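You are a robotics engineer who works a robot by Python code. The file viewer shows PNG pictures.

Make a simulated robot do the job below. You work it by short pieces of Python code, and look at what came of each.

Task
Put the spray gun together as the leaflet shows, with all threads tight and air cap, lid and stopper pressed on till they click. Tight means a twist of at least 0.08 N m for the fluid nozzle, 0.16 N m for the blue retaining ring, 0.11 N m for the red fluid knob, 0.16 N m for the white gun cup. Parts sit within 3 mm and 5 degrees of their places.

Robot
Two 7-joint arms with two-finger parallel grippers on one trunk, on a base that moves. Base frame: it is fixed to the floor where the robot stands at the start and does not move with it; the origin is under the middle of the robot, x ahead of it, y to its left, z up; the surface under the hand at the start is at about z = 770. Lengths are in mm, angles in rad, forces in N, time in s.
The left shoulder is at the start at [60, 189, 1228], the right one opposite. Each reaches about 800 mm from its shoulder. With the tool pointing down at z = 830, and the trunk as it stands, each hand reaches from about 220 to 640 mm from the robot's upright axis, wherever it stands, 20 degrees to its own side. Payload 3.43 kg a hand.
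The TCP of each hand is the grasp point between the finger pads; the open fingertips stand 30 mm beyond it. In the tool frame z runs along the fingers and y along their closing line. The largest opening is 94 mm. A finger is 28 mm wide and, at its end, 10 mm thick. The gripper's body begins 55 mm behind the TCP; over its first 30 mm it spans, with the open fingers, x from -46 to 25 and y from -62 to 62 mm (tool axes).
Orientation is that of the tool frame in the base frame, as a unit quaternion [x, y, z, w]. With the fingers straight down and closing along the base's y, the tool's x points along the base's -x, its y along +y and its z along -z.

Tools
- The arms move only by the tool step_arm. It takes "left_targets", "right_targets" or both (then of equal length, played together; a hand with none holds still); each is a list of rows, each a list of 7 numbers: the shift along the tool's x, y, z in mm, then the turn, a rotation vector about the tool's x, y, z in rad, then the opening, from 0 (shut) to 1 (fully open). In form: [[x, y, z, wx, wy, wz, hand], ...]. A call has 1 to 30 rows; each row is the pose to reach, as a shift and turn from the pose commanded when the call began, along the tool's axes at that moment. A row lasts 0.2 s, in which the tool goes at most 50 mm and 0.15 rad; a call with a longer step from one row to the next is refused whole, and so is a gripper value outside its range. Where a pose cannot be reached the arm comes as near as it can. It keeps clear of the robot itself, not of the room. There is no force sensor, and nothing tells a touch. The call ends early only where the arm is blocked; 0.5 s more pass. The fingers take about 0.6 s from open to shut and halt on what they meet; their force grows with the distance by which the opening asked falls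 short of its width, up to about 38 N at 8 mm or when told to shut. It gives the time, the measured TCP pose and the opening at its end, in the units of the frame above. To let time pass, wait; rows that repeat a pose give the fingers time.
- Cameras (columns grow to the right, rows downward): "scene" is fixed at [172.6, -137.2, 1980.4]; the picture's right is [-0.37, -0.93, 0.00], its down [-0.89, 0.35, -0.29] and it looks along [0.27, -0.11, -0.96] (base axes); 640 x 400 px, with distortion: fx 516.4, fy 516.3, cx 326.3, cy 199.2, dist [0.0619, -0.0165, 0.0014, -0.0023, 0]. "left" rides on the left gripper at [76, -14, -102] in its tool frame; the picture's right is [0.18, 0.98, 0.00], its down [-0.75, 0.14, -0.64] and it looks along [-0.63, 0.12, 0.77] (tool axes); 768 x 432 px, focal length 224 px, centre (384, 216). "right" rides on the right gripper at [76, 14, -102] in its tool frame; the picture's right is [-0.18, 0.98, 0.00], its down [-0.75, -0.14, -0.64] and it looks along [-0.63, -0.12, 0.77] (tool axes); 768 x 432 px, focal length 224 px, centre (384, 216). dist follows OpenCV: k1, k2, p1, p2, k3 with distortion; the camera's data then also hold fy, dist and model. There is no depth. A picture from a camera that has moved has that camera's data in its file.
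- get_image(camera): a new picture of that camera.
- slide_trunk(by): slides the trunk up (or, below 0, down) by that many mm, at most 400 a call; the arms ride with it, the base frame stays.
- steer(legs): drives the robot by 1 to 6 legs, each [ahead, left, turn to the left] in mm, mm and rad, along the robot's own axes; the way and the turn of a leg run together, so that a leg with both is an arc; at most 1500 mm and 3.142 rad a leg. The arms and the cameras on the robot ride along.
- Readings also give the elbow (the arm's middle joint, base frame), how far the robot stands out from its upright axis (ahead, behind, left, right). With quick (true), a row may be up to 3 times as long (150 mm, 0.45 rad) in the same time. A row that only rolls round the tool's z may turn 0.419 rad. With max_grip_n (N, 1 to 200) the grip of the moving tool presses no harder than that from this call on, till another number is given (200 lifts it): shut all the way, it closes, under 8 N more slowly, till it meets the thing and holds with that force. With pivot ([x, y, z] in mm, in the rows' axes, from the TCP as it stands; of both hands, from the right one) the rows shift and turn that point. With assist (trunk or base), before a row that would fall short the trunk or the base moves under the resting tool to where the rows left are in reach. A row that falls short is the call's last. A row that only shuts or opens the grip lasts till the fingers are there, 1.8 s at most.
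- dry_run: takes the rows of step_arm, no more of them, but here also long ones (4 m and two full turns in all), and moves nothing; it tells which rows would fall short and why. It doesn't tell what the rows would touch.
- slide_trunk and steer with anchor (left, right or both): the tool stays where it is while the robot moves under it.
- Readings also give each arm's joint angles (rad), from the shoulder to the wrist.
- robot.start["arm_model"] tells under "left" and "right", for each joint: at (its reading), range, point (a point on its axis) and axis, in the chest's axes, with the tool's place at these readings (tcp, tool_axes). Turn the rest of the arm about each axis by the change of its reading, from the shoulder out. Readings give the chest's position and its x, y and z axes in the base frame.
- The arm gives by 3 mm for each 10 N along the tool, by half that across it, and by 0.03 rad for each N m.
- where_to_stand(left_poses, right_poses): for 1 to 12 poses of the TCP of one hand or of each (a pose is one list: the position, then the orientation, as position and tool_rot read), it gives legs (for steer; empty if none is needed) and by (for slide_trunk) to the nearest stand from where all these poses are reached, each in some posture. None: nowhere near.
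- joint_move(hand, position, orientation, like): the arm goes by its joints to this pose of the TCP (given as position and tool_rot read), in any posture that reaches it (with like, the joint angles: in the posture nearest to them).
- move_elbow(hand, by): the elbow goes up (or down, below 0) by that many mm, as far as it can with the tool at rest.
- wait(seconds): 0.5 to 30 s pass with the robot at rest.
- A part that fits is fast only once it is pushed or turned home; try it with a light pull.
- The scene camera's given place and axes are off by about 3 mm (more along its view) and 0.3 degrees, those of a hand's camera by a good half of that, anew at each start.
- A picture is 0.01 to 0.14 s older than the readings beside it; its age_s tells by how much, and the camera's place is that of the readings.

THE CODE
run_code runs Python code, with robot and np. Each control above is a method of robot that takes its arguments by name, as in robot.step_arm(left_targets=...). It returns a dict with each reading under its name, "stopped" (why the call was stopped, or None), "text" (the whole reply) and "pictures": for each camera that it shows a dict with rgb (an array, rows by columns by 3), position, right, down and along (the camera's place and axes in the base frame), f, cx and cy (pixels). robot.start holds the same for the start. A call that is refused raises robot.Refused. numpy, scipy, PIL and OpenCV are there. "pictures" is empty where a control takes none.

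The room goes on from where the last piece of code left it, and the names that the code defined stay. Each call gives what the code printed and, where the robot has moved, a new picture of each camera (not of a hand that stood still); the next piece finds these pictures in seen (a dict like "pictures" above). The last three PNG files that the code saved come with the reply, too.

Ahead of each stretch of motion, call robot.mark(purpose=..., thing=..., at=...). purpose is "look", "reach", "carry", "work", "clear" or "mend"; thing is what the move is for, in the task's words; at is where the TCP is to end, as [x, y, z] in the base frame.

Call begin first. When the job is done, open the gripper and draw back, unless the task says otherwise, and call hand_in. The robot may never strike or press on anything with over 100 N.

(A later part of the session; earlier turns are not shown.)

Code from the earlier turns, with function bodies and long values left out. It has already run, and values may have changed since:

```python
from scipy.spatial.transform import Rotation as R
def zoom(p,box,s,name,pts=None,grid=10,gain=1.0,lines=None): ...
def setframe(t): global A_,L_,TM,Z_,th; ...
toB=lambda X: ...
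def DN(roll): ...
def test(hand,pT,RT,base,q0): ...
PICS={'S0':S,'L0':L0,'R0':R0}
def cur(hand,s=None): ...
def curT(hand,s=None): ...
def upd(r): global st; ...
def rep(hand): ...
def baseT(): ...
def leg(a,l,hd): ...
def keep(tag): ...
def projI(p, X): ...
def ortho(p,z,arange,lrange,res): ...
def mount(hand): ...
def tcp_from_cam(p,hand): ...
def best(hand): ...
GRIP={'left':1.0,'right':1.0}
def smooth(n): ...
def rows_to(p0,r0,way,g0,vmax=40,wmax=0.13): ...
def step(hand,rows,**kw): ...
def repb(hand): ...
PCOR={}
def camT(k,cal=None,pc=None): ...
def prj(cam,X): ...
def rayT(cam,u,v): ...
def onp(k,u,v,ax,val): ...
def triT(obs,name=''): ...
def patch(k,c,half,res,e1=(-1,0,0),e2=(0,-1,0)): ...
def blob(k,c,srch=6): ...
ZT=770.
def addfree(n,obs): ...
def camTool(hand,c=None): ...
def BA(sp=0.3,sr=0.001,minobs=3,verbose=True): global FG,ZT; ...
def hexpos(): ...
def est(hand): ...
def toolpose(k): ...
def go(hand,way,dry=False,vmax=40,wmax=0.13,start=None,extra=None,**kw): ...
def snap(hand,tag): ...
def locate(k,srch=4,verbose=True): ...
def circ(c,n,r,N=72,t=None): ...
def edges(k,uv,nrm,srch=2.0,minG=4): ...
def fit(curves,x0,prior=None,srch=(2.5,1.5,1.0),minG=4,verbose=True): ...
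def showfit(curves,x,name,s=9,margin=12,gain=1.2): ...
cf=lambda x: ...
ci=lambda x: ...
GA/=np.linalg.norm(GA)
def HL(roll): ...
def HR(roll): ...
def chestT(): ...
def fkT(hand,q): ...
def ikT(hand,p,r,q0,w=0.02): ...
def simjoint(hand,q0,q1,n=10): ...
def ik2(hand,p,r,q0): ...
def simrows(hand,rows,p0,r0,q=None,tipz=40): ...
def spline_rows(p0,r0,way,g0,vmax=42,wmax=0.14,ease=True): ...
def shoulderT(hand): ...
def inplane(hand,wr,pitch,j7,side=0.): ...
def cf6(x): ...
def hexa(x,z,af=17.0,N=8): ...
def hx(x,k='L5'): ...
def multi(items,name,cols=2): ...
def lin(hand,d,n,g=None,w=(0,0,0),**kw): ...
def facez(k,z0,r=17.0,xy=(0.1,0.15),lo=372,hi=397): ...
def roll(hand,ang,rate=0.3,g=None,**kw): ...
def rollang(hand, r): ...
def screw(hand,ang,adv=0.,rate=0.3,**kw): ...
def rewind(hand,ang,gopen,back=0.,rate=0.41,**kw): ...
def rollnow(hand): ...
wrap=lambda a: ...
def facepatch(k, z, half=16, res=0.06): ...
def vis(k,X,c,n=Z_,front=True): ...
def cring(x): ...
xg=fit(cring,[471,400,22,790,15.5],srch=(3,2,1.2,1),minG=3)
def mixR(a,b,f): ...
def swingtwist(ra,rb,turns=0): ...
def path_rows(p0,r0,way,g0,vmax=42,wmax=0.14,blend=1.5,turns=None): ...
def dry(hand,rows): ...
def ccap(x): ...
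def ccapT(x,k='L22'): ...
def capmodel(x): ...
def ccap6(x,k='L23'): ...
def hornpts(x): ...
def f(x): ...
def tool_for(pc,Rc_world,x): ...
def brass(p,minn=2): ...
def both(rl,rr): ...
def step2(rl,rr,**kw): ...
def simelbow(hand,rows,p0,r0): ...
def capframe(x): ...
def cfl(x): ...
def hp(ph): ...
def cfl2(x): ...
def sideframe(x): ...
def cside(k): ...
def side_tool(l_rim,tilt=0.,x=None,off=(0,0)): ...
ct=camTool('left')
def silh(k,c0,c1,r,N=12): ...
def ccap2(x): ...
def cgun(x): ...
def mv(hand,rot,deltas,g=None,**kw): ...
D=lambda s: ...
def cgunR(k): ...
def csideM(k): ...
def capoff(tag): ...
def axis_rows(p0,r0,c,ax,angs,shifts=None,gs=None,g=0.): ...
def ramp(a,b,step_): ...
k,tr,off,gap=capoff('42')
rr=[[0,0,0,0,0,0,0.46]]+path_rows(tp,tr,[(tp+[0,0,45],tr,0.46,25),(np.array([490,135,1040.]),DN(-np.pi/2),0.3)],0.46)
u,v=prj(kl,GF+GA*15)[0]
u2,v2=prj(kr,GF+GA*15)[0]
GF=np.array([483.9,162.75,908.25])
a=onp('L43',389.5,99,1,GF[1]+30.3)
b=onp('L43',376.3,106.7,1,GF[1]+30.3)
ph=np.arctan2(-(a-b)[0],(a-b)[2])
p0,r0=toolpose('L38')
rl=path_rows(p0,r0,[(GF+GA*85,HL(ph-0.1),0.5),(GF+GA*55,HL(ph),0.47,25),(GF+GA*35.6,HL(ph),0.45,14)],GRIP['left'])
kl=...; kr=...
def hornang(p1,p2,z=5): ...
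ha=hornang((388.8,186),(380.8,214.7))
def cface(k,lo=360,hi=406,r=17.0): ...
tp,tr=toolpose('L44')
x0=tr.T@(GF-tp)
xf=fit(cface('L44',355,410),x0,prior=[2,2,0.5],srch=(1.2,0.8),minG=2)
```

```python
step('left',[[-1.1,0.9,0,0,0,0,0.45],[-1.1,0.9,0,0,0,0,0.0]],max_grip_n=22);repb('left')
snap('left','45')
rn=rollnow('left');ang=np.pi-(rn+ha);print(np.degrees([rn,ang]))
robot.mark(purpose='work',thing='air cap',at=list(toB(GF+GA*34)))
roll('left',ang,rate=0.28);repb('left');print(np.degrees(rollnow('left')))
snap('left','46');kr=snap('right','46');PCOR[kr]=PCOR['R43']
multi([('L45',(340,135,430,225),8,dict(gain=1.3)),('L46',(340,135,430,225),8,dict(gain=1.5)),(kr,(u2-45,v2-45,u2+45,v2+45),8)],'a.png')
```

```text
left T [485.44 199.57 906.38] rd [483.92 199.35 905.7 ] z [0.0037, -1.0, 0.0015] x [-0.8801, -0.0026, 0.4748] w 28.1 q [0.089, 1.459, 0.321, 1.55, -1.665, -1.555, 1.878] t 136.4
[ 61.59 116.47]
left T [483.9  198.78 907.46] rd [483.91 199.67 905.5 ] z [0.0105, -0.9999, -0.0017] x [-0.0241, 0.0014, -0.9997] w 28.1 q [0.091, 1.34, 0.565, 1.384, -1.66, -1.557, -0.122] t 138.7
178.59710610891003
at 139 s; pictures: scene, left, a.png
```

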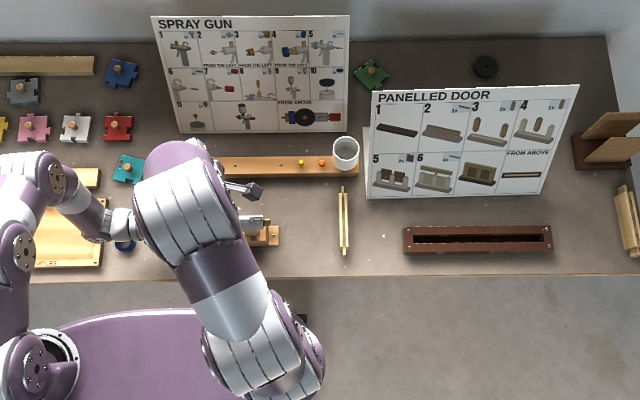

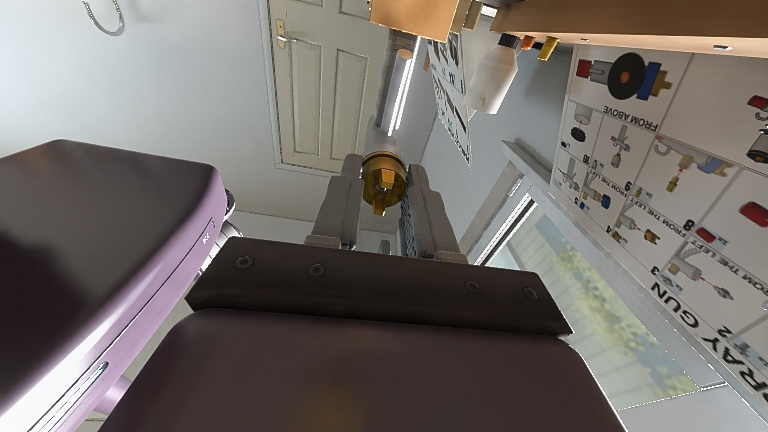

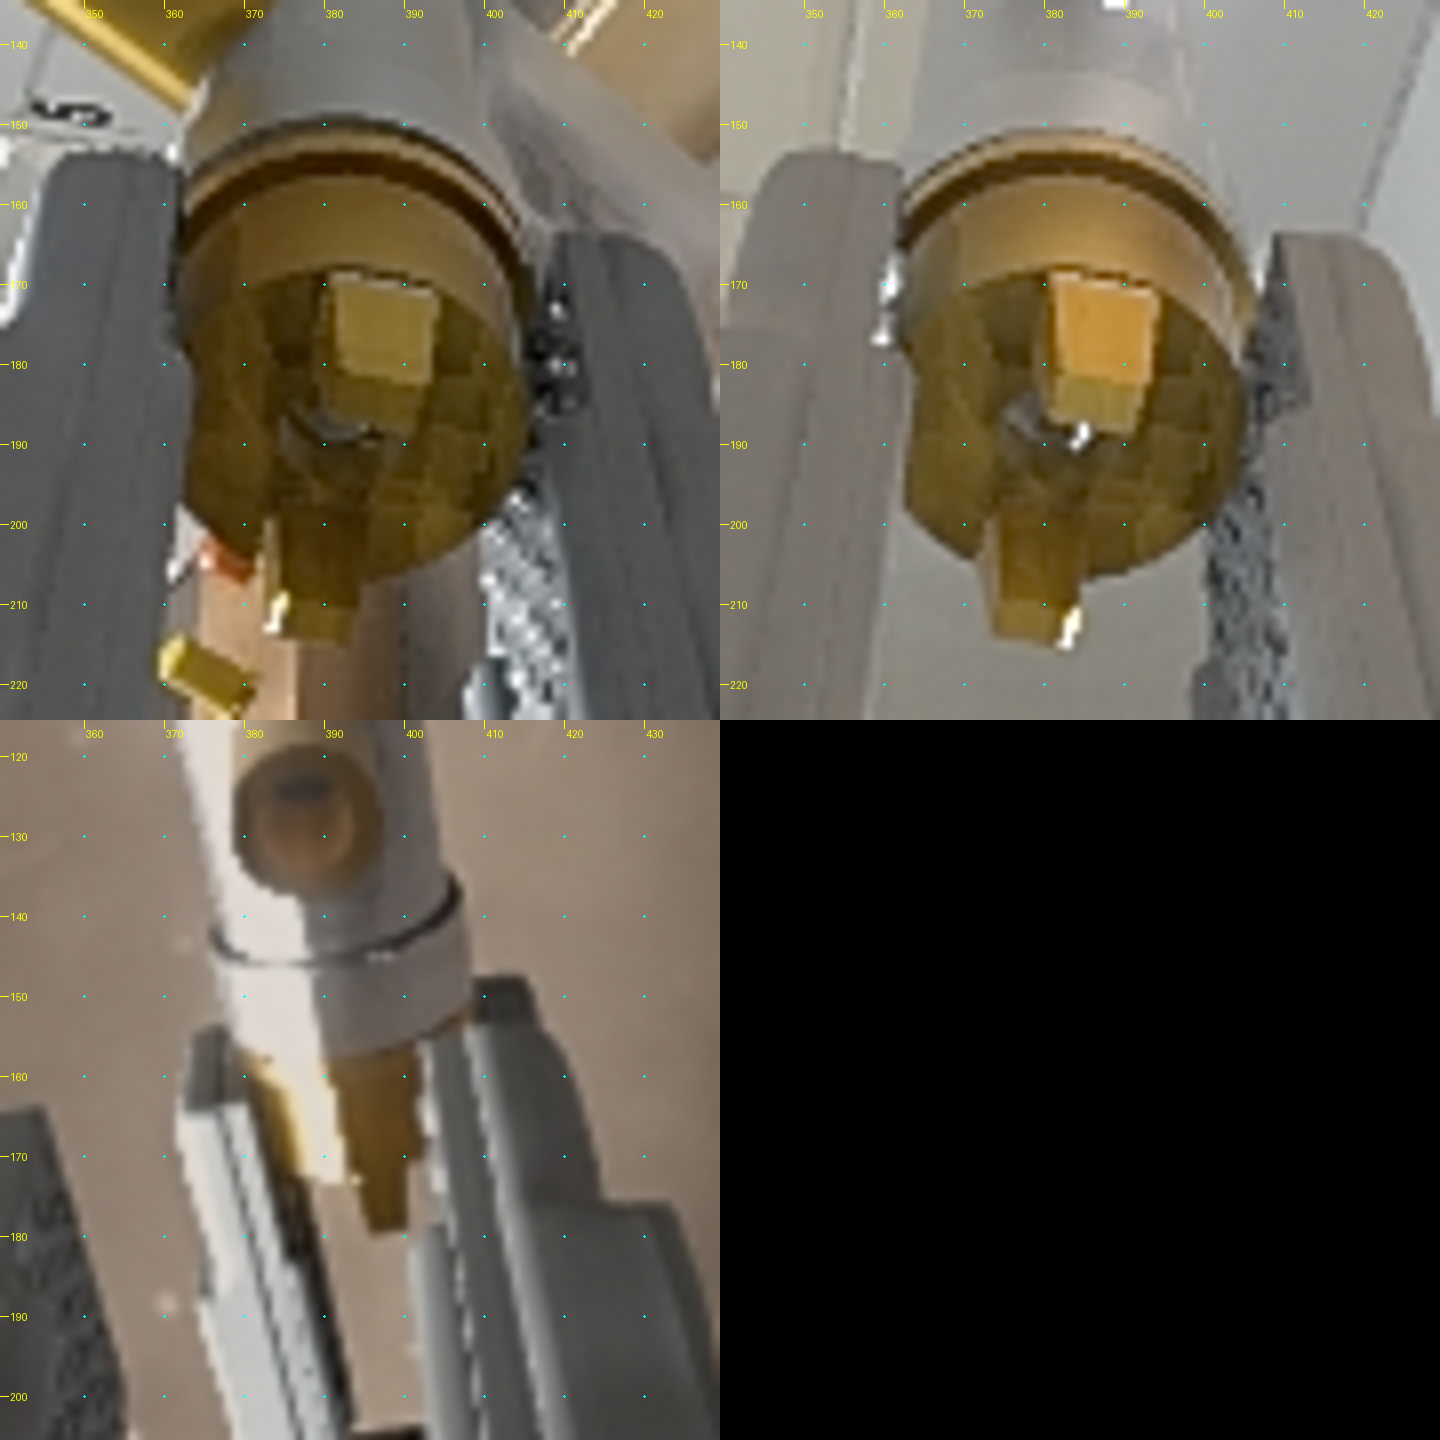

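```python
hornang((386.7,184.8),(378.5,212.3))
def front_meas(k):
    """axial places of the head's edges, the cap's front edge and the upper horn's tip, from the right camera above"""
    out=[]
    for s0,r,t0,t1 in ((-13.,17.0,-0.7,0.7),(19.5,14.3,-0.75,-0.35),(30.3,11.8,-0.15,0.15)):
        def c(x):
            t=np.linspace(t0,t1,14);return [(k,None,GF+GA*x[0]+r*np.c_[-np.sin(t),0*t,np.cos(t)])]
        out.append(fit(c,[s0],srch=(3,2,1),minG=2,verbose=False)[0])
    return np.array(out)
m=front_meas('R46');print(m,m[1:]-m[0])
for d in (5,3.5):
    lin('left',[0,0,d],3);repb('left')
    kr=snap('right','47');PCOR[kr]=PCOR['R43'];m=front_meas(kr);print(m,m[1:]-m[0])
snap('left','47')
multi([('R46',(365,125,425,190),11),('R47',(365,125,425,190),11),('L46',(350,140,420,220),9,dict(gain=1.5)),('L47',(350,140,420,220),9,dict(gain=1.5))],'a.png')
```

```text
[10.24  0.92  5.  ] [-9.87 -0.21  5.  ] [0.19 0.36 5.  ] angle 3.2220637491212623
[-11.22  21.57  31.14] [32.78 42.35]
left T [483.59 196.24 908.17] rd [483.54 197.28 905.9 ] z [0.0122, -0.9999, -0.0007] x [-0.0242, 0.0004, -0.9997] w 28.1 q [0.08, 1.339, 0.565, 1.386, -1.649, -1.559, -0.124] t 139.5
[-13.83  17.75  28.28] [31.58 42.11]
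left T [483.63 196.18 908.78] rd [482.95 195.45 906.4 ] z [0.0118, -0.9999, 0.0053] x [-0.0241, -0.0056, -0.9997] w 28.3 q [0.072, 1.342, 0.565, 1.382, -1.642, -1.564, -0.122] t 140.3
[-14.16  17.36  27.62] [31.52 41.78]
at 140 s; pictures: scene, left, a.png
```

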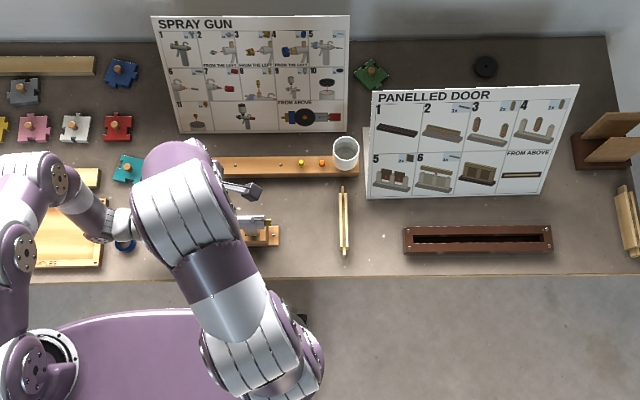

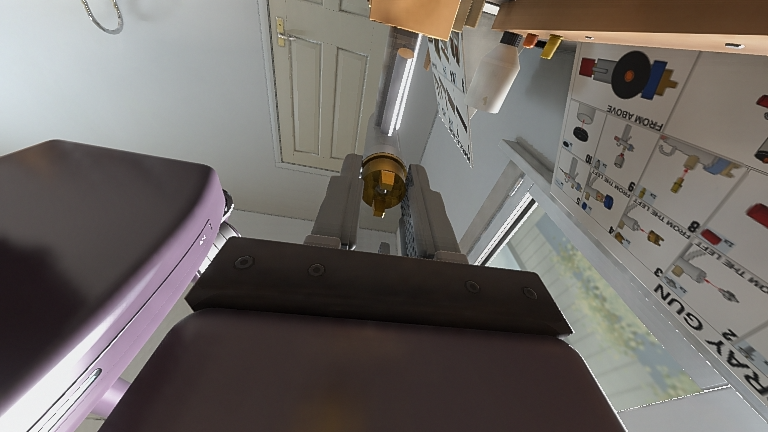

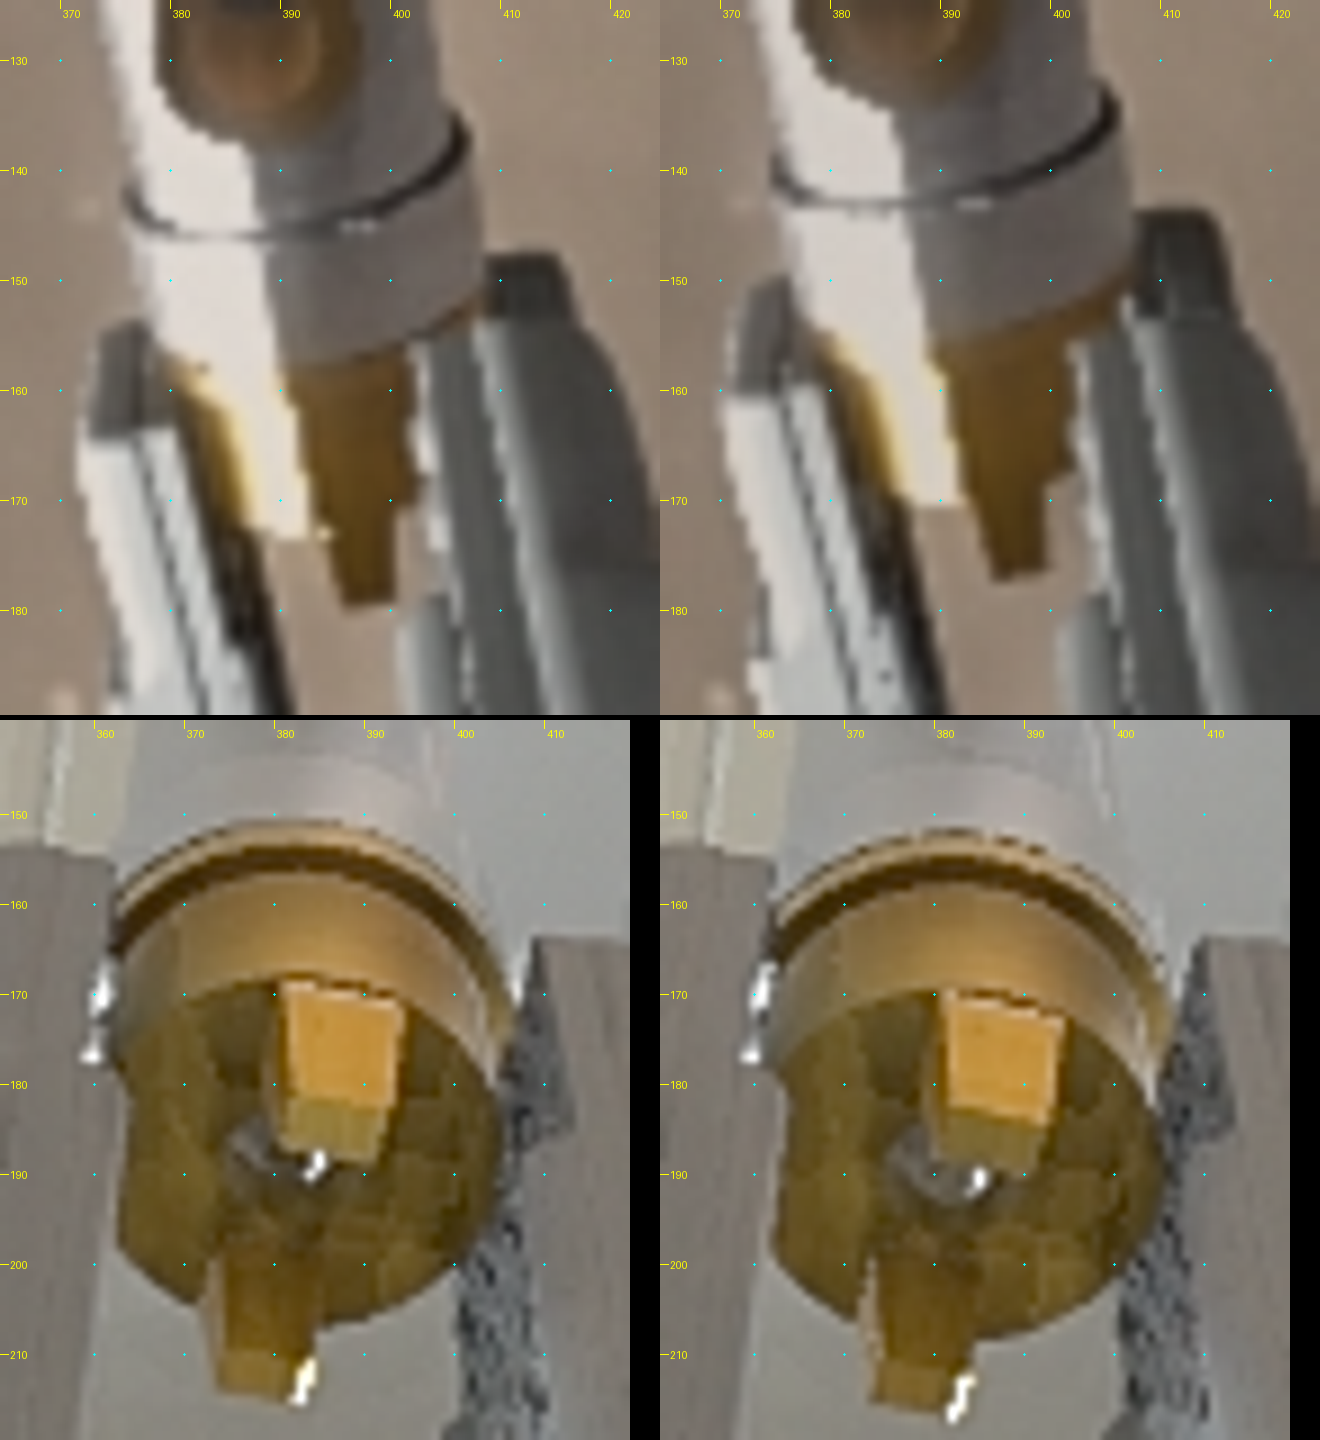

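```python
def arcfit(k,s0,r,t0,t1,srch=(2,1.2,0.8),c0=None):
    c0=GF if c0 is None else c0
    def c(x):
        t=np.linspace(t0,t1,14);return [(k,None,c0+GA*x[0]+r*np.c_[-np.sin(t),0*t,np.cos(t)])]
    s=fit(c,[s0],srch=srch,minG=2,verbose=False)[0];return s,prj(k,c([s])[0][2])
its=[]
for k,s in (('R43',0),('R46',1.7),('R47',-1.2)):
    a,pa=arcfit(k,s,17,0.05,0.7);b,pb=arcfit(k,s+19,14.3,-0.7,-0.3);c,pc=arcfit(k,s+29.5,11.8,-0.15,0.15);b2,pb2=arcfit(k,s+19,14.3,0.35,0.6)
    print(k,round(a,2),round(b-a,2),round(b2-a,2),round(c-a,2));its.append((k,(368,130,418,188),11,dict(pts=np.vstack([pa,pb,pc,pb2])[::2])))
multi(its,'a.png',3)
```

```text
R43 0.59 19.56 19.36 28.91
R46 0.97 20.63 18.42 30.17
R47 -1.77 19.21 18.42 29.39
at 140 s; pictures: a.png
```

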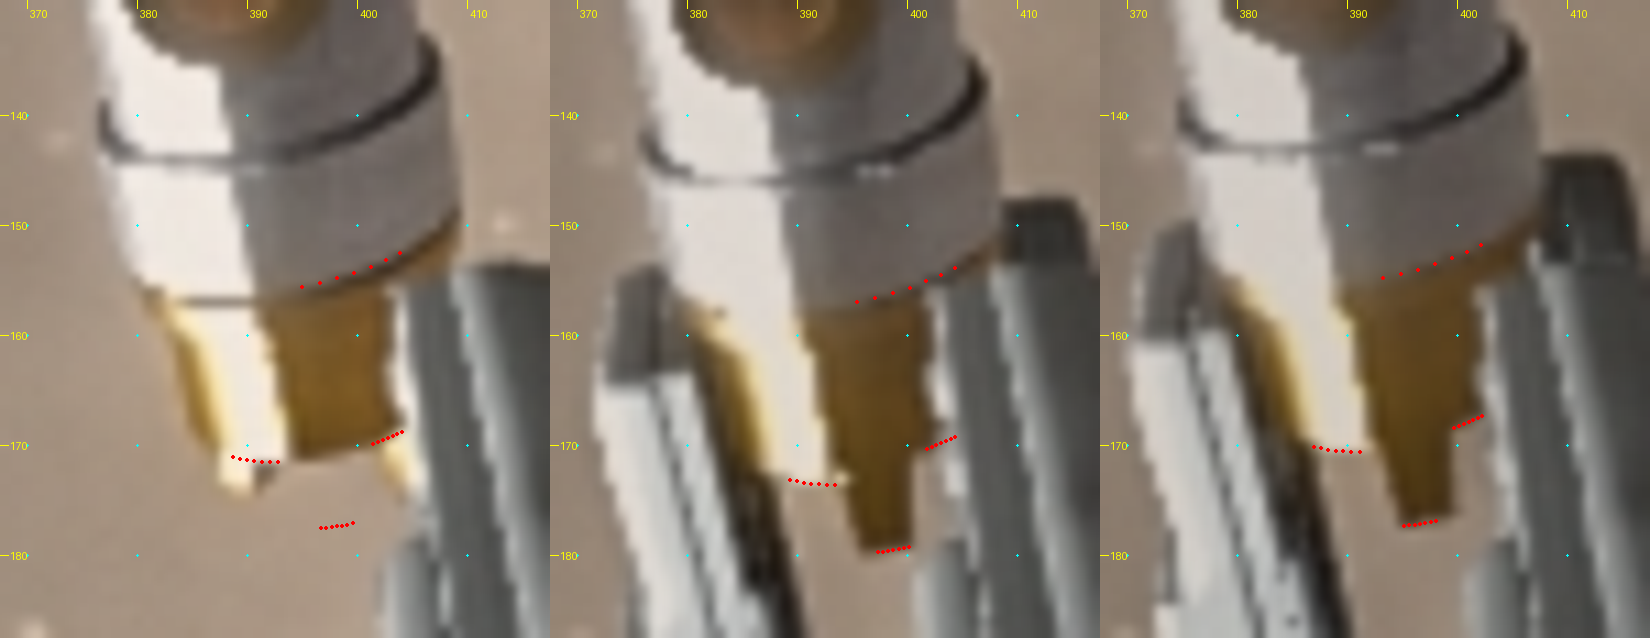

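```python
def gapR(tag,s):
    k=snap('right',tag);PCOR[k]=PCOR['R43']
    a,pa=arcfit(k,s,17,0.05,0.7,srch=(3,1.5,0.8));b,pb=arcfit(k,a+18.8,14.3,-0.7,-0.3);c,pc=arcfit(k,a+29,11.8,-0.15,0.15);b2,pb2=arcfit(k,a+18.5,14.3,0.35,0.6)
    print(k,'head',round(a,2),'cap',round(b-a,2),round(b2-a,2),'horn',round(c-a,2))
lin('left',[0,0,4.5],3);repb('left');gapR('48',-2);snap('left','48')
lin('left',[0,0,-10],4);repb('left');gapR('49',0);snap('left','49')
multi([('R48',(365,125,425,190),11),('R49',(365,125,425,190),11),('L48',(350,140,420,220),9,dict(gain=1.5)),('L49',(350,140,420,220),9,dict(gain=1.5))],'a.png')
```

```text
left T [485.02 194.4  910.84] rd [484.9  194.26 907.5 ] z [0.011, -0.9999, 0.0037] x [-0.0225, -0.0039, -0.9997] w 28.0 q [0.061, 1.333, 0.567, 1.389, -1.632, -1.562, -0.124] t 141.1
R48 head -1.83 cap 19.55 18.1 horn 29.86
left T [485.23 197.51 906.94] rd [483.85 195.9  906.3 ] z [0.0109, -0.9999, 0.0028] x [-0.0232, -0.003, -0.9997] w 28.0 q [0.079, 1.34, 0.567, 1.382, -1.651, -1.562, -0.122] t 142.1
R49 head -2.64 cap 19.68 18.05 horn 29.74
at 142 s; pictures: scene, left, a.png
```

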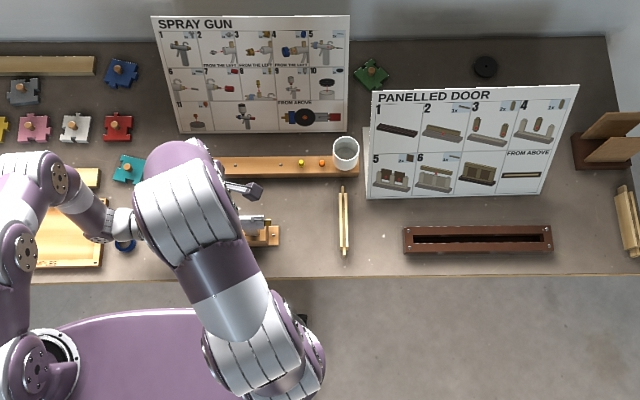

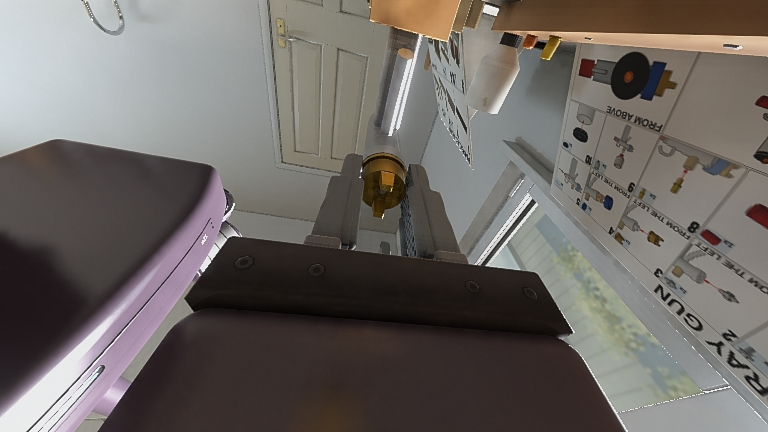

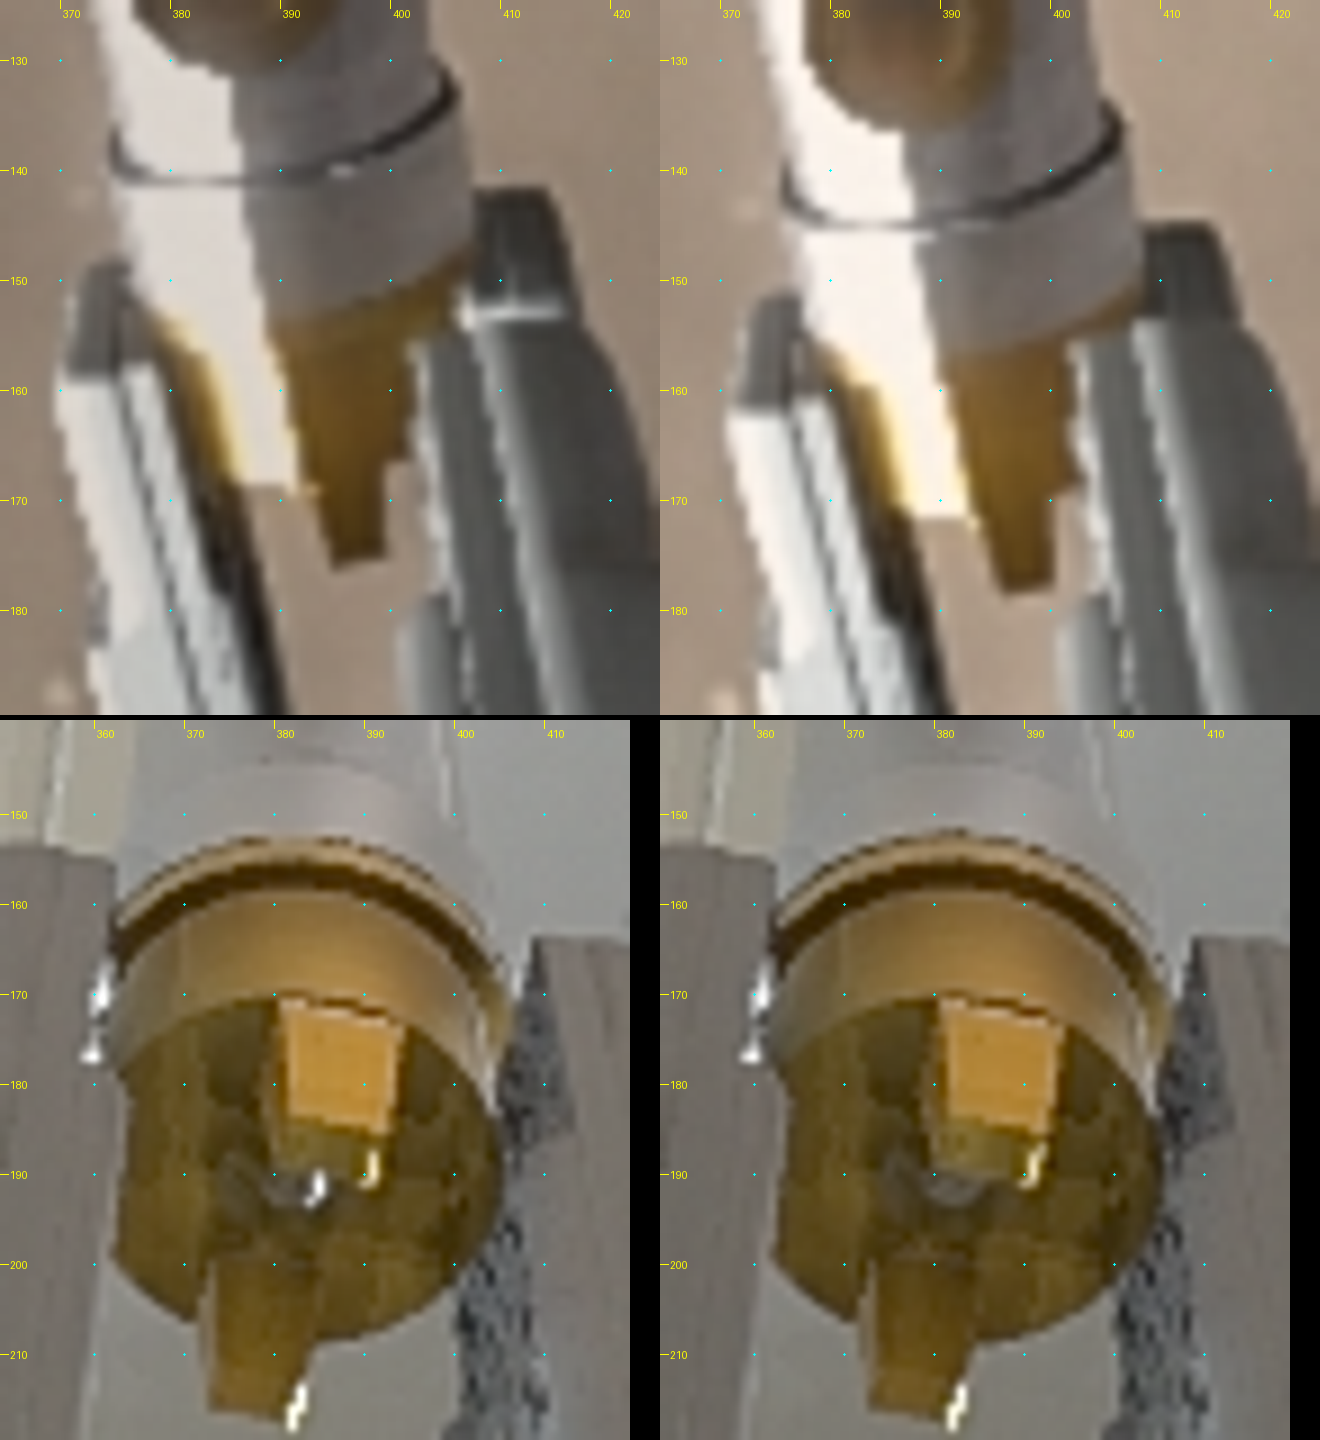

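```python
def static(tag,ref):
    k=snap(PICS[ref]['hand'],tag)
    for f in ('position','right','down','along'): PICS[k][f]=PICS[ref][f]
    PCOR[k]=PCOR[ref];return k
def gapR(tag,s):
    k=static(tag,'R43')
    a,pa=arcfit(k,s,17,0.05,0.7,srch=(3,1.5,0.8));b,pb=arcfit(k,a+19.5,14.3,-0.7,-0.3,srch=(3,1.5,0.8));c,pc=arcfit(k,a+30,11.8,-0.15,0.15,srch=(3,1.5,0.8));b2,pb2=arcfit(k,a+18.5,14.3,0.35,0.6)
    print(k,'head',round(a,2),'cap',round(b-a,2),round(b2-a,2),'horn',round(c-a,2))
lin('left',[0,0,-4],3);repb('left');gapR('50',2);snap('left','50')
multi([('R49',(365,125,425,190),11),('R50',(365,125,425,190),11),('L49',(350,140,420,220),9,dict(gain=1.5)),('L50',(350,140,420,220),9,dict(gain=1.5))],'a.png')
```

```text
left T [484.42 198.55 906.77] rd [483.62 197.63 905.9 ] z [0.0116, -0.9999, -0.0031] x [-0.0273, 0.0028, -0.9996] w 28.0 q [0.086, 1.339, 0.567, 1.384, -1.656, -1.557, -0.12] t 142.9
R50 head 3.09 cap 19.67 17.76 horn 29.31
at 143 s; pictures: scene, left, a.png
```

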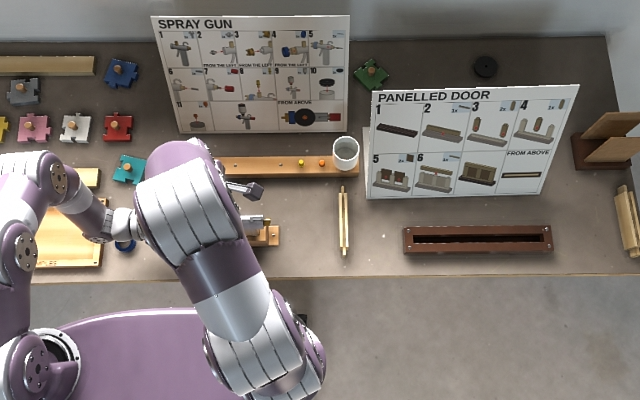

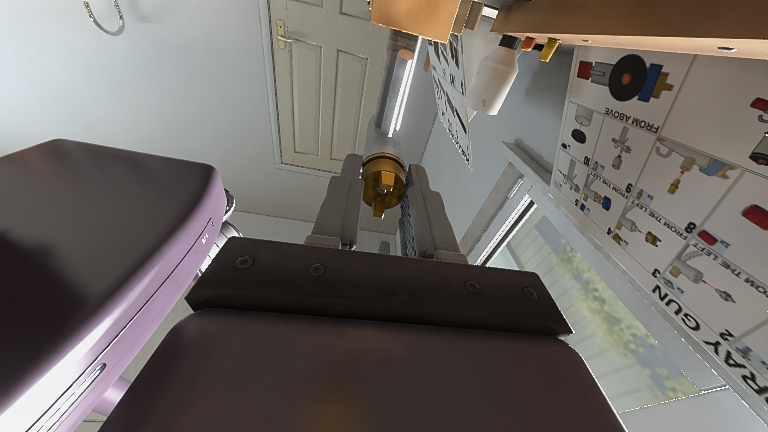

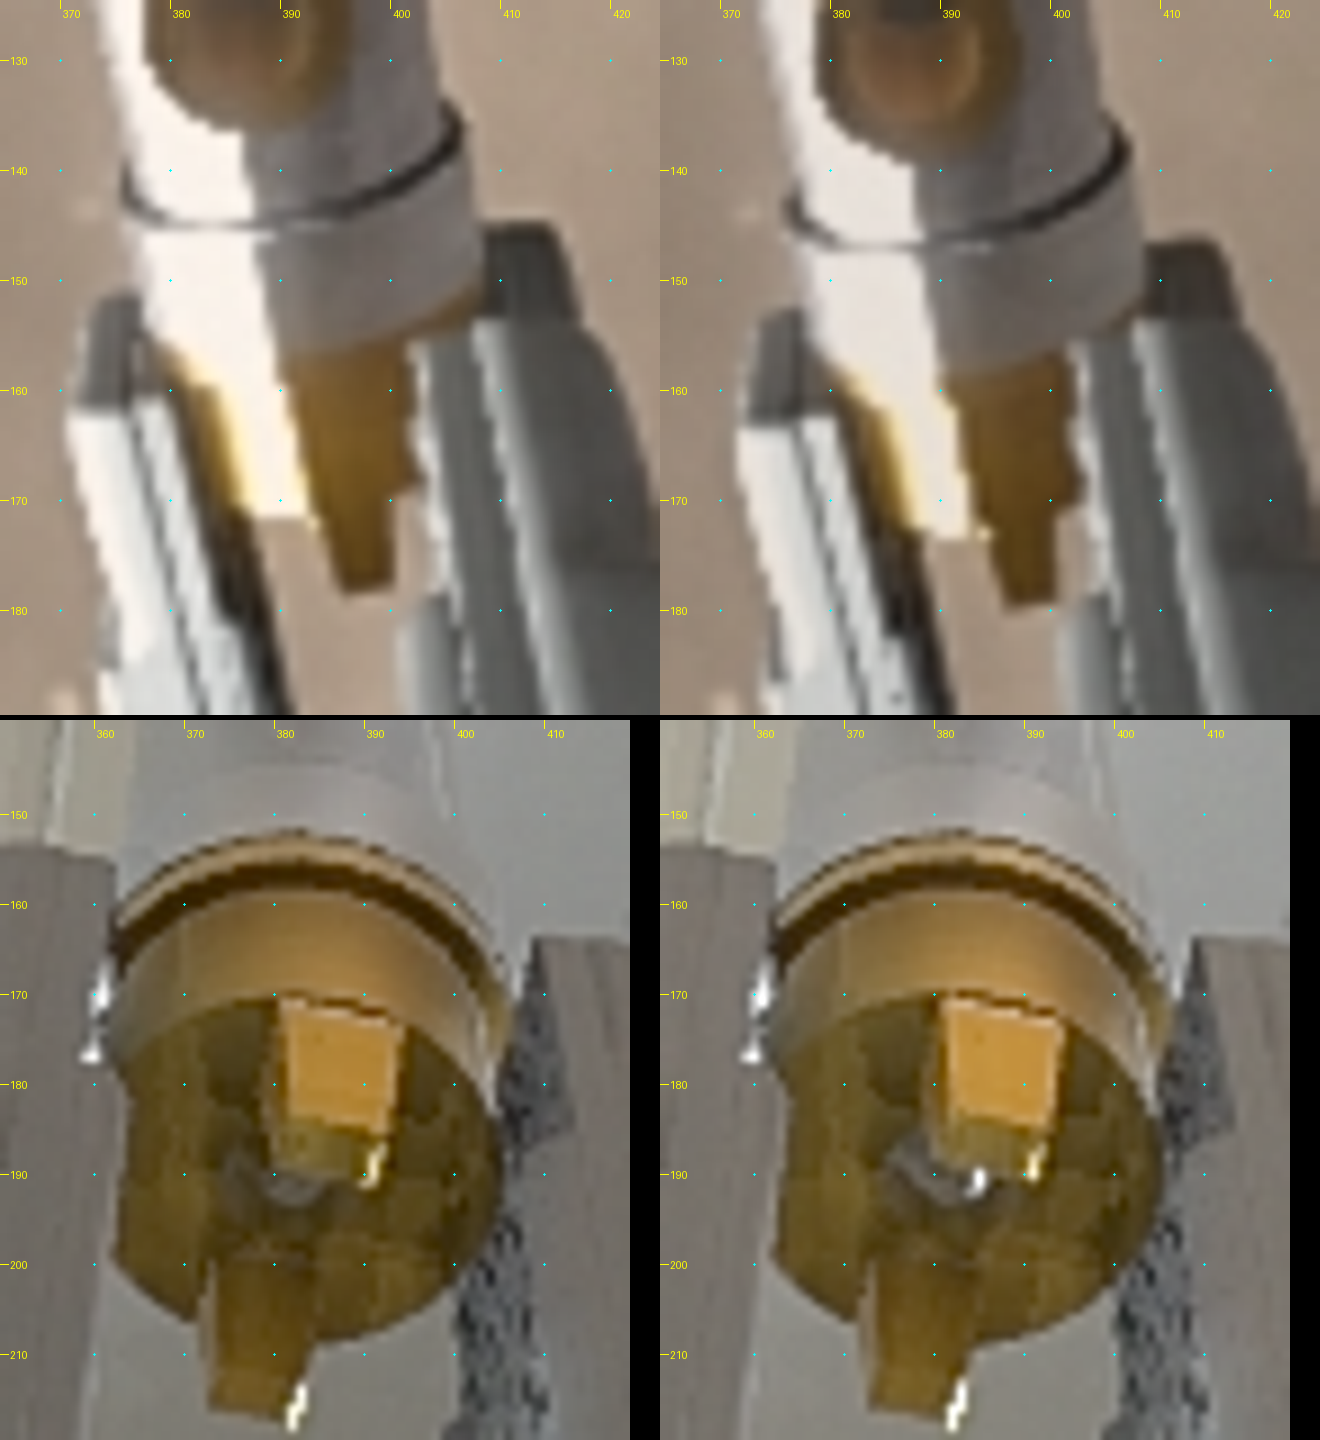

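```python
def horncurves(k):
    def c(x):
        o=np.array(x[:3]);Rm=R.from_rotvec([0,0,x[3]]).as_matrix();T=lambda X:np.array(X)@Rm.T+o
        L=lambda a,b:T(np.array(a)+np.linspace(0.15,0.85,10)[:,None]*(np.array(b)-np.array(a)))
        wb,wt,rb,rt,h=x[4],x[5],13.6,x[6],10.6
        out=[L([rb,s*wb,0],[rt,s*wt,-h]) for s in (1,-1)]+[L([rt,-wt,-h],[rt,wt,-h]),L([-rt,-wt,-h],[-rt,wt,-h]),L([-7.5,wb*0.93,-4],[-8,wt,-h])]
        out.append(L([-8,-wt,-h],[-rt,-wt,-h]))
        X=T(circ([0,0,0],[0,0,1],14.3));uv=prj(ct,X);u,v=uv.T
        return [(k,ct,X) for X in out]+[(k,ct,X,(u>366)&(u<402)&((u<371)|(u>395)|((v>200)&(u>387))))]
    return c
for k,z in (('L22',15.4),('L50',13.5)):
    xh_=fit(horncurves(k),[0.2,0.1,z,0.02,3.6,3,11.8],prior=[1,1,1,0.1,0.5,0.5,0.5],srch=(1.5,1,0.7),minG=2);print(k,np.degrees(xh_[3]))
showfit(horncurves('L50'),xh_,'a.png',s=13,margin=6,gain=1.6)
print(np.degrees(rollnow('left')))
```

```text
fit [ 0.18  0.17 15.17 -0.01  4.04  3.15 11.93] n [10, 10, 10, 10, 9, 10, 21] rms px 0.19 sd [0.25 0.06 0.36 0.   0.08 0.07 0.07]
L22 -0.6257858669624312
fit [-0.    0.13 13.85  0.06  4.03  3.09 12.  ] n [10, 10, 10, 10, 9, 10, 20] rms px 0.14 sd [0.26 0.06 0.37 0.   0.09 0.06 0.07]
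L50 3.7074831007303586
178.38581788674546
at 143 s; pictures: a.png
```

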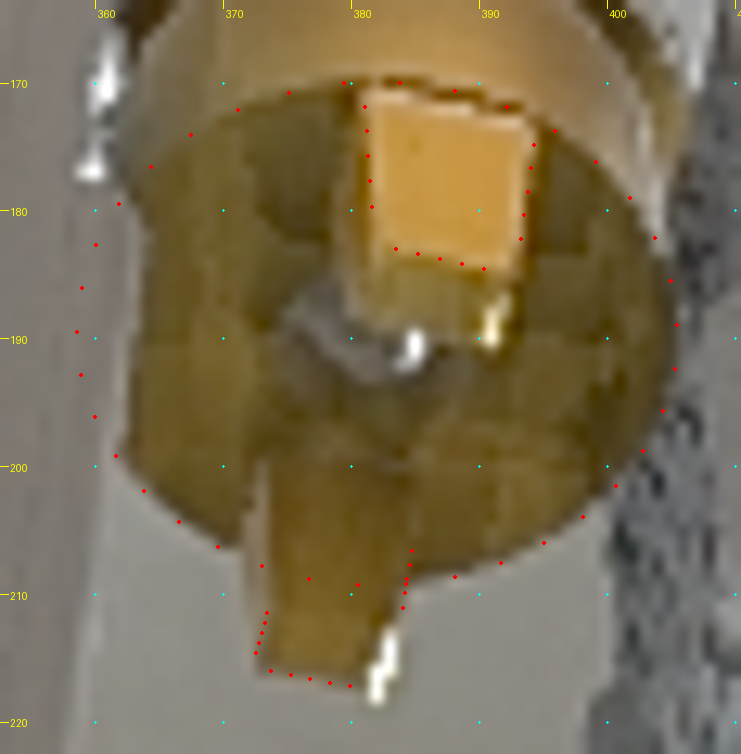

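```python
RC=np.array([471.05,398.6])
p0,r0=est('left');p0=GF+GA*37.3
robot.mark(purpose='clear',thing='air cap',at=list(toB(GF+GA*70)))
step('left',[[0,0,2,0,0,0,0.0],[0,0,2,0,0,0,0.45]]);p0=p0-GA*2
way=[(p0+GA*42,r0,0.5,28),(np.array([*RC,845.]),DN(0),0.66)]
rl=path_rows(p0,r0,way,0.45);simrows('left',rl[1::2],p0,r0,tipz=30)
if dry('left',rl):
    robot.mark(purpose='reach',thing='blue retaining ring',at=list(toB([*RC,803])))
    step('left',rl);repb('left')
    k=snap('left','51');locate(k,5);gapR('51',1)
    zoom(PICS[k],(325,95,445,215),7,'a.png',gain=1.3)
```

```text
0 tip [484. 201. 908.] cam [479. 337. 819.] wr [481. 436. 910.] [ 0.2   1.33  0.57  1.37 -1.76 -1.54 -0.08] 0.0 0.0
1 tip [482. 227. 897.] cam [463. 375. 832.] wr [480. 459. 936.] [ 0.27  1.24  0.56  1.46 -1.82 -1.37  0.08] 0.0 0.0
2 tip [481. 249. 883.] cam [445. 404. 854.] wr [478. 468. 967.] [ 0.3   1.13  0.56  1.56 -1.83 -1.17  0.27] 0.0 0.0
3 tip [479. 271. 870.] cam [428. 425. 878.] wr [477. 470. 995.] [ 0.31  1.04  0.56  1.65 -1.81 -0.98  0.46] 0.0 0.0
4 tip [478. 295. 857.] cam [413. 437. 903.] wr [ 476.  465. 1019.] [ 0.3   0.96  0.56  1.72 -1.77 -0.78  0.63] 0.0 0.0
5 tip [476. 319. 845.] cam [401. 438. 926.] wr [ 474.  455. 1037.] [ 0.26  0.9   0.56  1.79 -1.69 -0.59  0.79] 0.0 0.0
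6 tip [474. 344. 834.] cam [391. 431. 943.] wr [ 473.  439. 1049.] [ 0.21  0.86  0.56  1.83 -1.55 -0.41  0.9 ] 0.0 0.0
7 tip [473. 370. 825.] cam [384. 418. 952.] wr [ 472.  421. 1054.] [ 0.15  0.83  0.58  1.84 -1.24 -0.23  0.85] 0.0 0.0
8 tip [471. 394. 816.] cam [381. 402. 951.] wr [ 471.  402. 1051.] [ 0.09  0.8   0.65  1.8  -0.31 -0.11  0.18] 0.1 0.0
19 rows: every row is in reach
left T [472.38 397.5  842.57] rd [471.65 397.72 842.  ] z [-0.0066, -0.0024, -1.0] x [-1.0, 0.0012, 0.0066] w 61.3 q [0.072, 0.59, 1.023, 1.534, -0.913, -0.002, 0.831] t 147.9
L51 n 10 ok 9 med 0.13 cor [-0.39  0.33  0.43] [-0.24  0.72 -0.24] tool [471.92 397.79 842.94] [-0.0073, -0.0026, -1.0]
R51 head 2.72 cap 18.91 17.41 horn 28.99
at 148 s; pictures: scene, left, a.png
```

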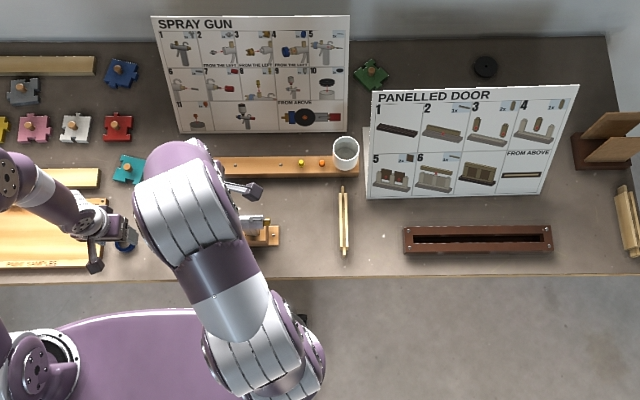

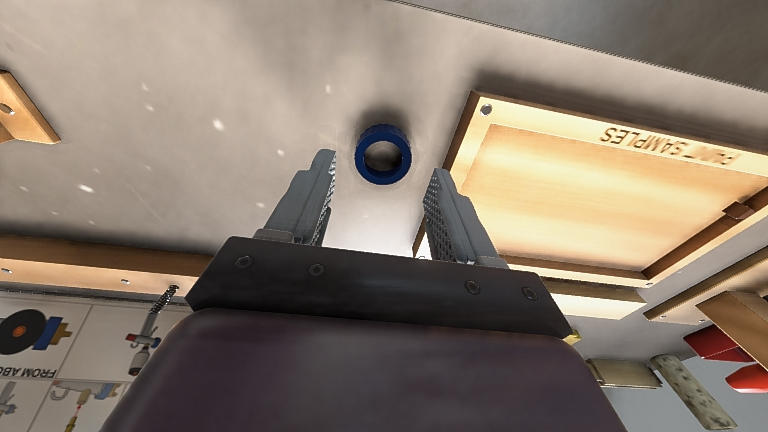

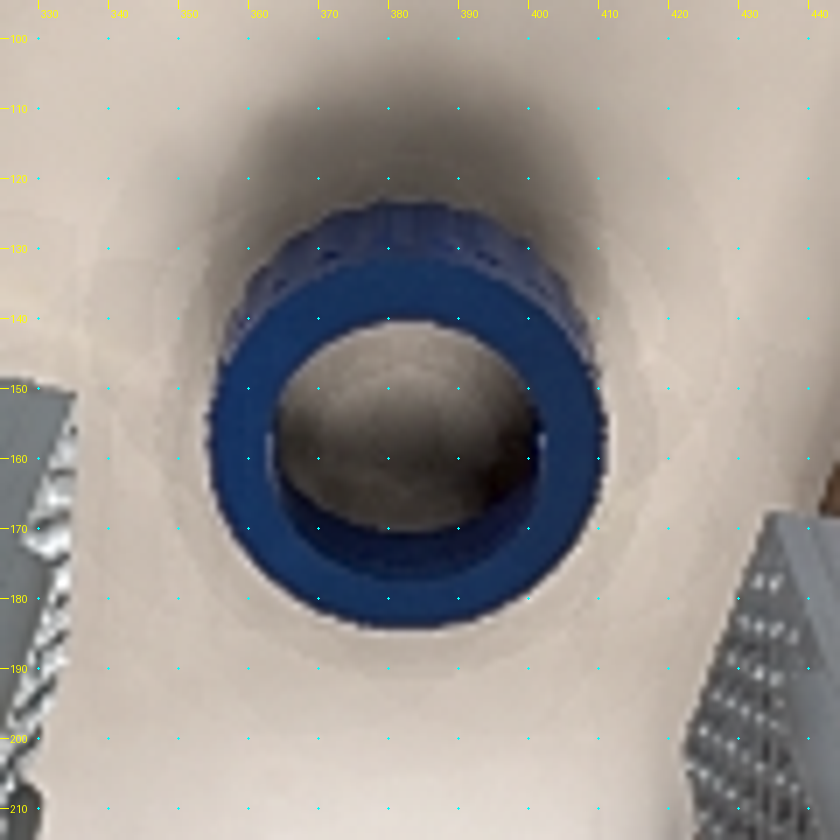

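```python
def cring(x):
    out=[]
    for k in ('L2','L0','L51'):
        c=np.array([x[0],x[1],ZT]);X=circ(c,Z_,x[2]);out.append((k,None,X,vis(k,X,c)))
        c=np.array([x[0],x[1],x[3]]);out.append((k,None,circ(c,Z_,x[2])));out.append((k,None,circ(c,Z_,x[4])))
    return out
xg=fit(cring,xg,srch=(2,1.2,1),minG=3)
c51=lambda x:cring([x[0],x[1],*xg[2:]])[6:]
RC=fit(c51,xg[:2],srch=(1.5,1),minG=3)
p0,r0=toolpose('L51')
rl=path_rows(p0,r0,[(np.array([*RC,825]),DN(0),0.6,18),(np.array([*RC,803.3]),DN(0),0.58,13)],GRIP['left'],blend=1.0)
step('left',rl);repb('left');k=snap('left','52');locate(k,4)
RH=xg[3]-ZT
def cringT(k):
    def c(x):
        Rm=R.from_rotvec([x[3],x[4],0]).as_matrix();T=lambda X:np.array(X)@Rm.T+x[:3]
        X=T(circ([0,0,0],[0,0,1],xg[2]));u,v=prj(ct,X).T;m=(u>355)&(u<412)
        X2=T(circ([0,0,RH],[0,0,1],xg[2]));u2,v2=prj(ct,X2).T;m2=(u2>358)&(u2<408)&(v2<v2.mean()-5)
        return [(k,ct,X,m),(k,ct,T(circ([0,0,0],[0,0,1],xg[4]))),(k,ct,X2,m2)]
    return c
tp,tr=toolpose(k);x0=tr.T@(np.array([*RC,xg[3]])-tp);print(x0)
xr52=fit(cringT(k),[*x0,0,0],prior=[2,2,0.3,0.005,0.005],srch=(2,1),minG=2);showfit(cringT(k),xr52,'a.png',s=9)
```

```text
fit [471.   398.1   21.36 788.59  14.78] n [35, 68, 70, 33, 71, 71, 29, 72, 70] rms px 0.25 sd [0.03 0.03 0.02 0.05 0.03]
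fit [470.95 398.02] n [29, 71, 71] rms px 0.29 sd [0.03 0.03]
left T [471.63 398.49 804.16] rd [470.72 398.76 803.5 ] z [0.0012, -0.0022, -1.0] x [-1.0, 0.0017, -0.0012] w 53.9 q [0.075, 0.654, 1.18, 1.306, -0.904, -0.003, 0.817] t 149.3
L52 n 7 ok 5 med 0.21 cor [-0.19  0.08 -0.29] [-0.14  0.28 -0.28] tool [471.41 398.53 803.85] [0.0009, -0.0023, -1.0]
[ 0.48 -0.47 15.26]
fit [ 0.59 -0.49 14.61 -0.   -0.  ] n [44, 72, 19] rms px 0.24 sd [0.09 0.04 0.16 0.   0.  ]
at 149 s; pictures: scene, left, a.png
```

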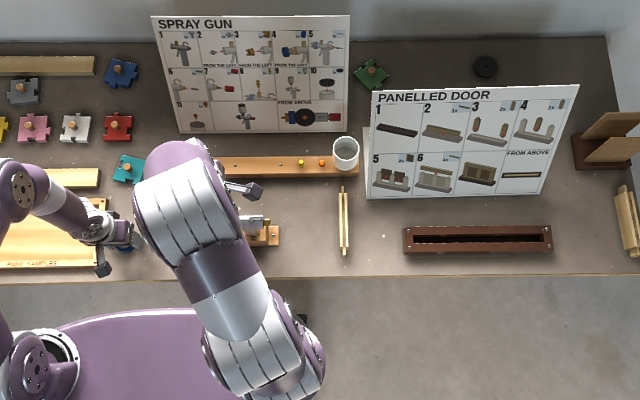

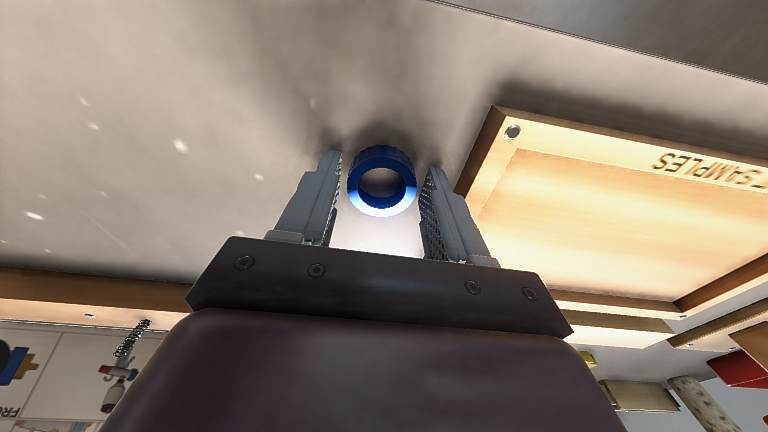

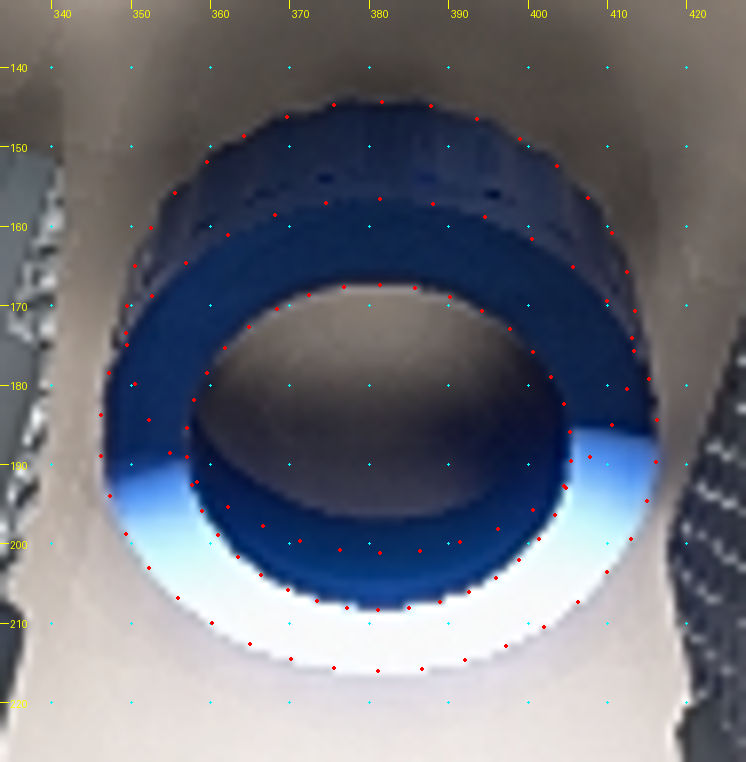

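```python
step('left',[[0.4,-0.5,0.4,0,0,0,0.58],[0.4,-0.5,0.4,0,0,0,0.0]]);repb('left')
snap('left','53');xr53=fit(cringT('L53'),[0,0,14.4,0,0],prior=[2,2,0.3,0.02,0.02],srch=(2,1),minG=2)
robot.mark(purpose='carry',thing='blue retaining ring',at=list(toB(GF+GA*24)))
lin('left',[0,0,-35],4);repb('left')
k=snap('left','54');locate(k,4);xr54=fit(cringT('L54'),xr53,prior=[2,2,0.3,0.02,0.02],srch=(2,1),minG=2)
multi([(k,(335,135,430,225),7,dict(gain=1.4)) for k in ('L53','L54')],'a.png')
```

```text
left T [471.37 397.54 803.73] rd [470.53 398.69 802.7 ] z [0.0012, 0.003, -1.0] x [-1.0, -0.001, -0.0012] w 43.0 q [0.066, 0.651, 1.19, 1.295, -0.897, 0.005, 0.82] t 151.0
fit [ 0.15  0.18 14.16  0.   -0.  ] n [42, 72, 19] rms px 0.25 sd [0.09 0.04 0.16 0.01 0.  ]
left T [471.26 397.26 839.24] rd [469.45 397.31 838.1 ] z [0.0026, 0.0028, -1.0] x [-1.0, 0.001, -0.0026] w 43.0 q [0.066, 0.553, 1.105, 1.477, -0.887, 0.005, 0.81] t 152.2
L54 n 9 ok 9 med 0.16 cor [-1.    0.11  0.22] [0.57 0.84 0.44] tool [470.18 397.46 839.4 ] [0.0018, 0.0033, -1.0]
fit [ 0.18  0.15 14.1   0.01 -0.  ] n [43, 72, 19] rms px 0.29 sd [0.09 0.04 0.15 0.01 0.  ]
at 152 s; pictures: scene, left, a.png
```

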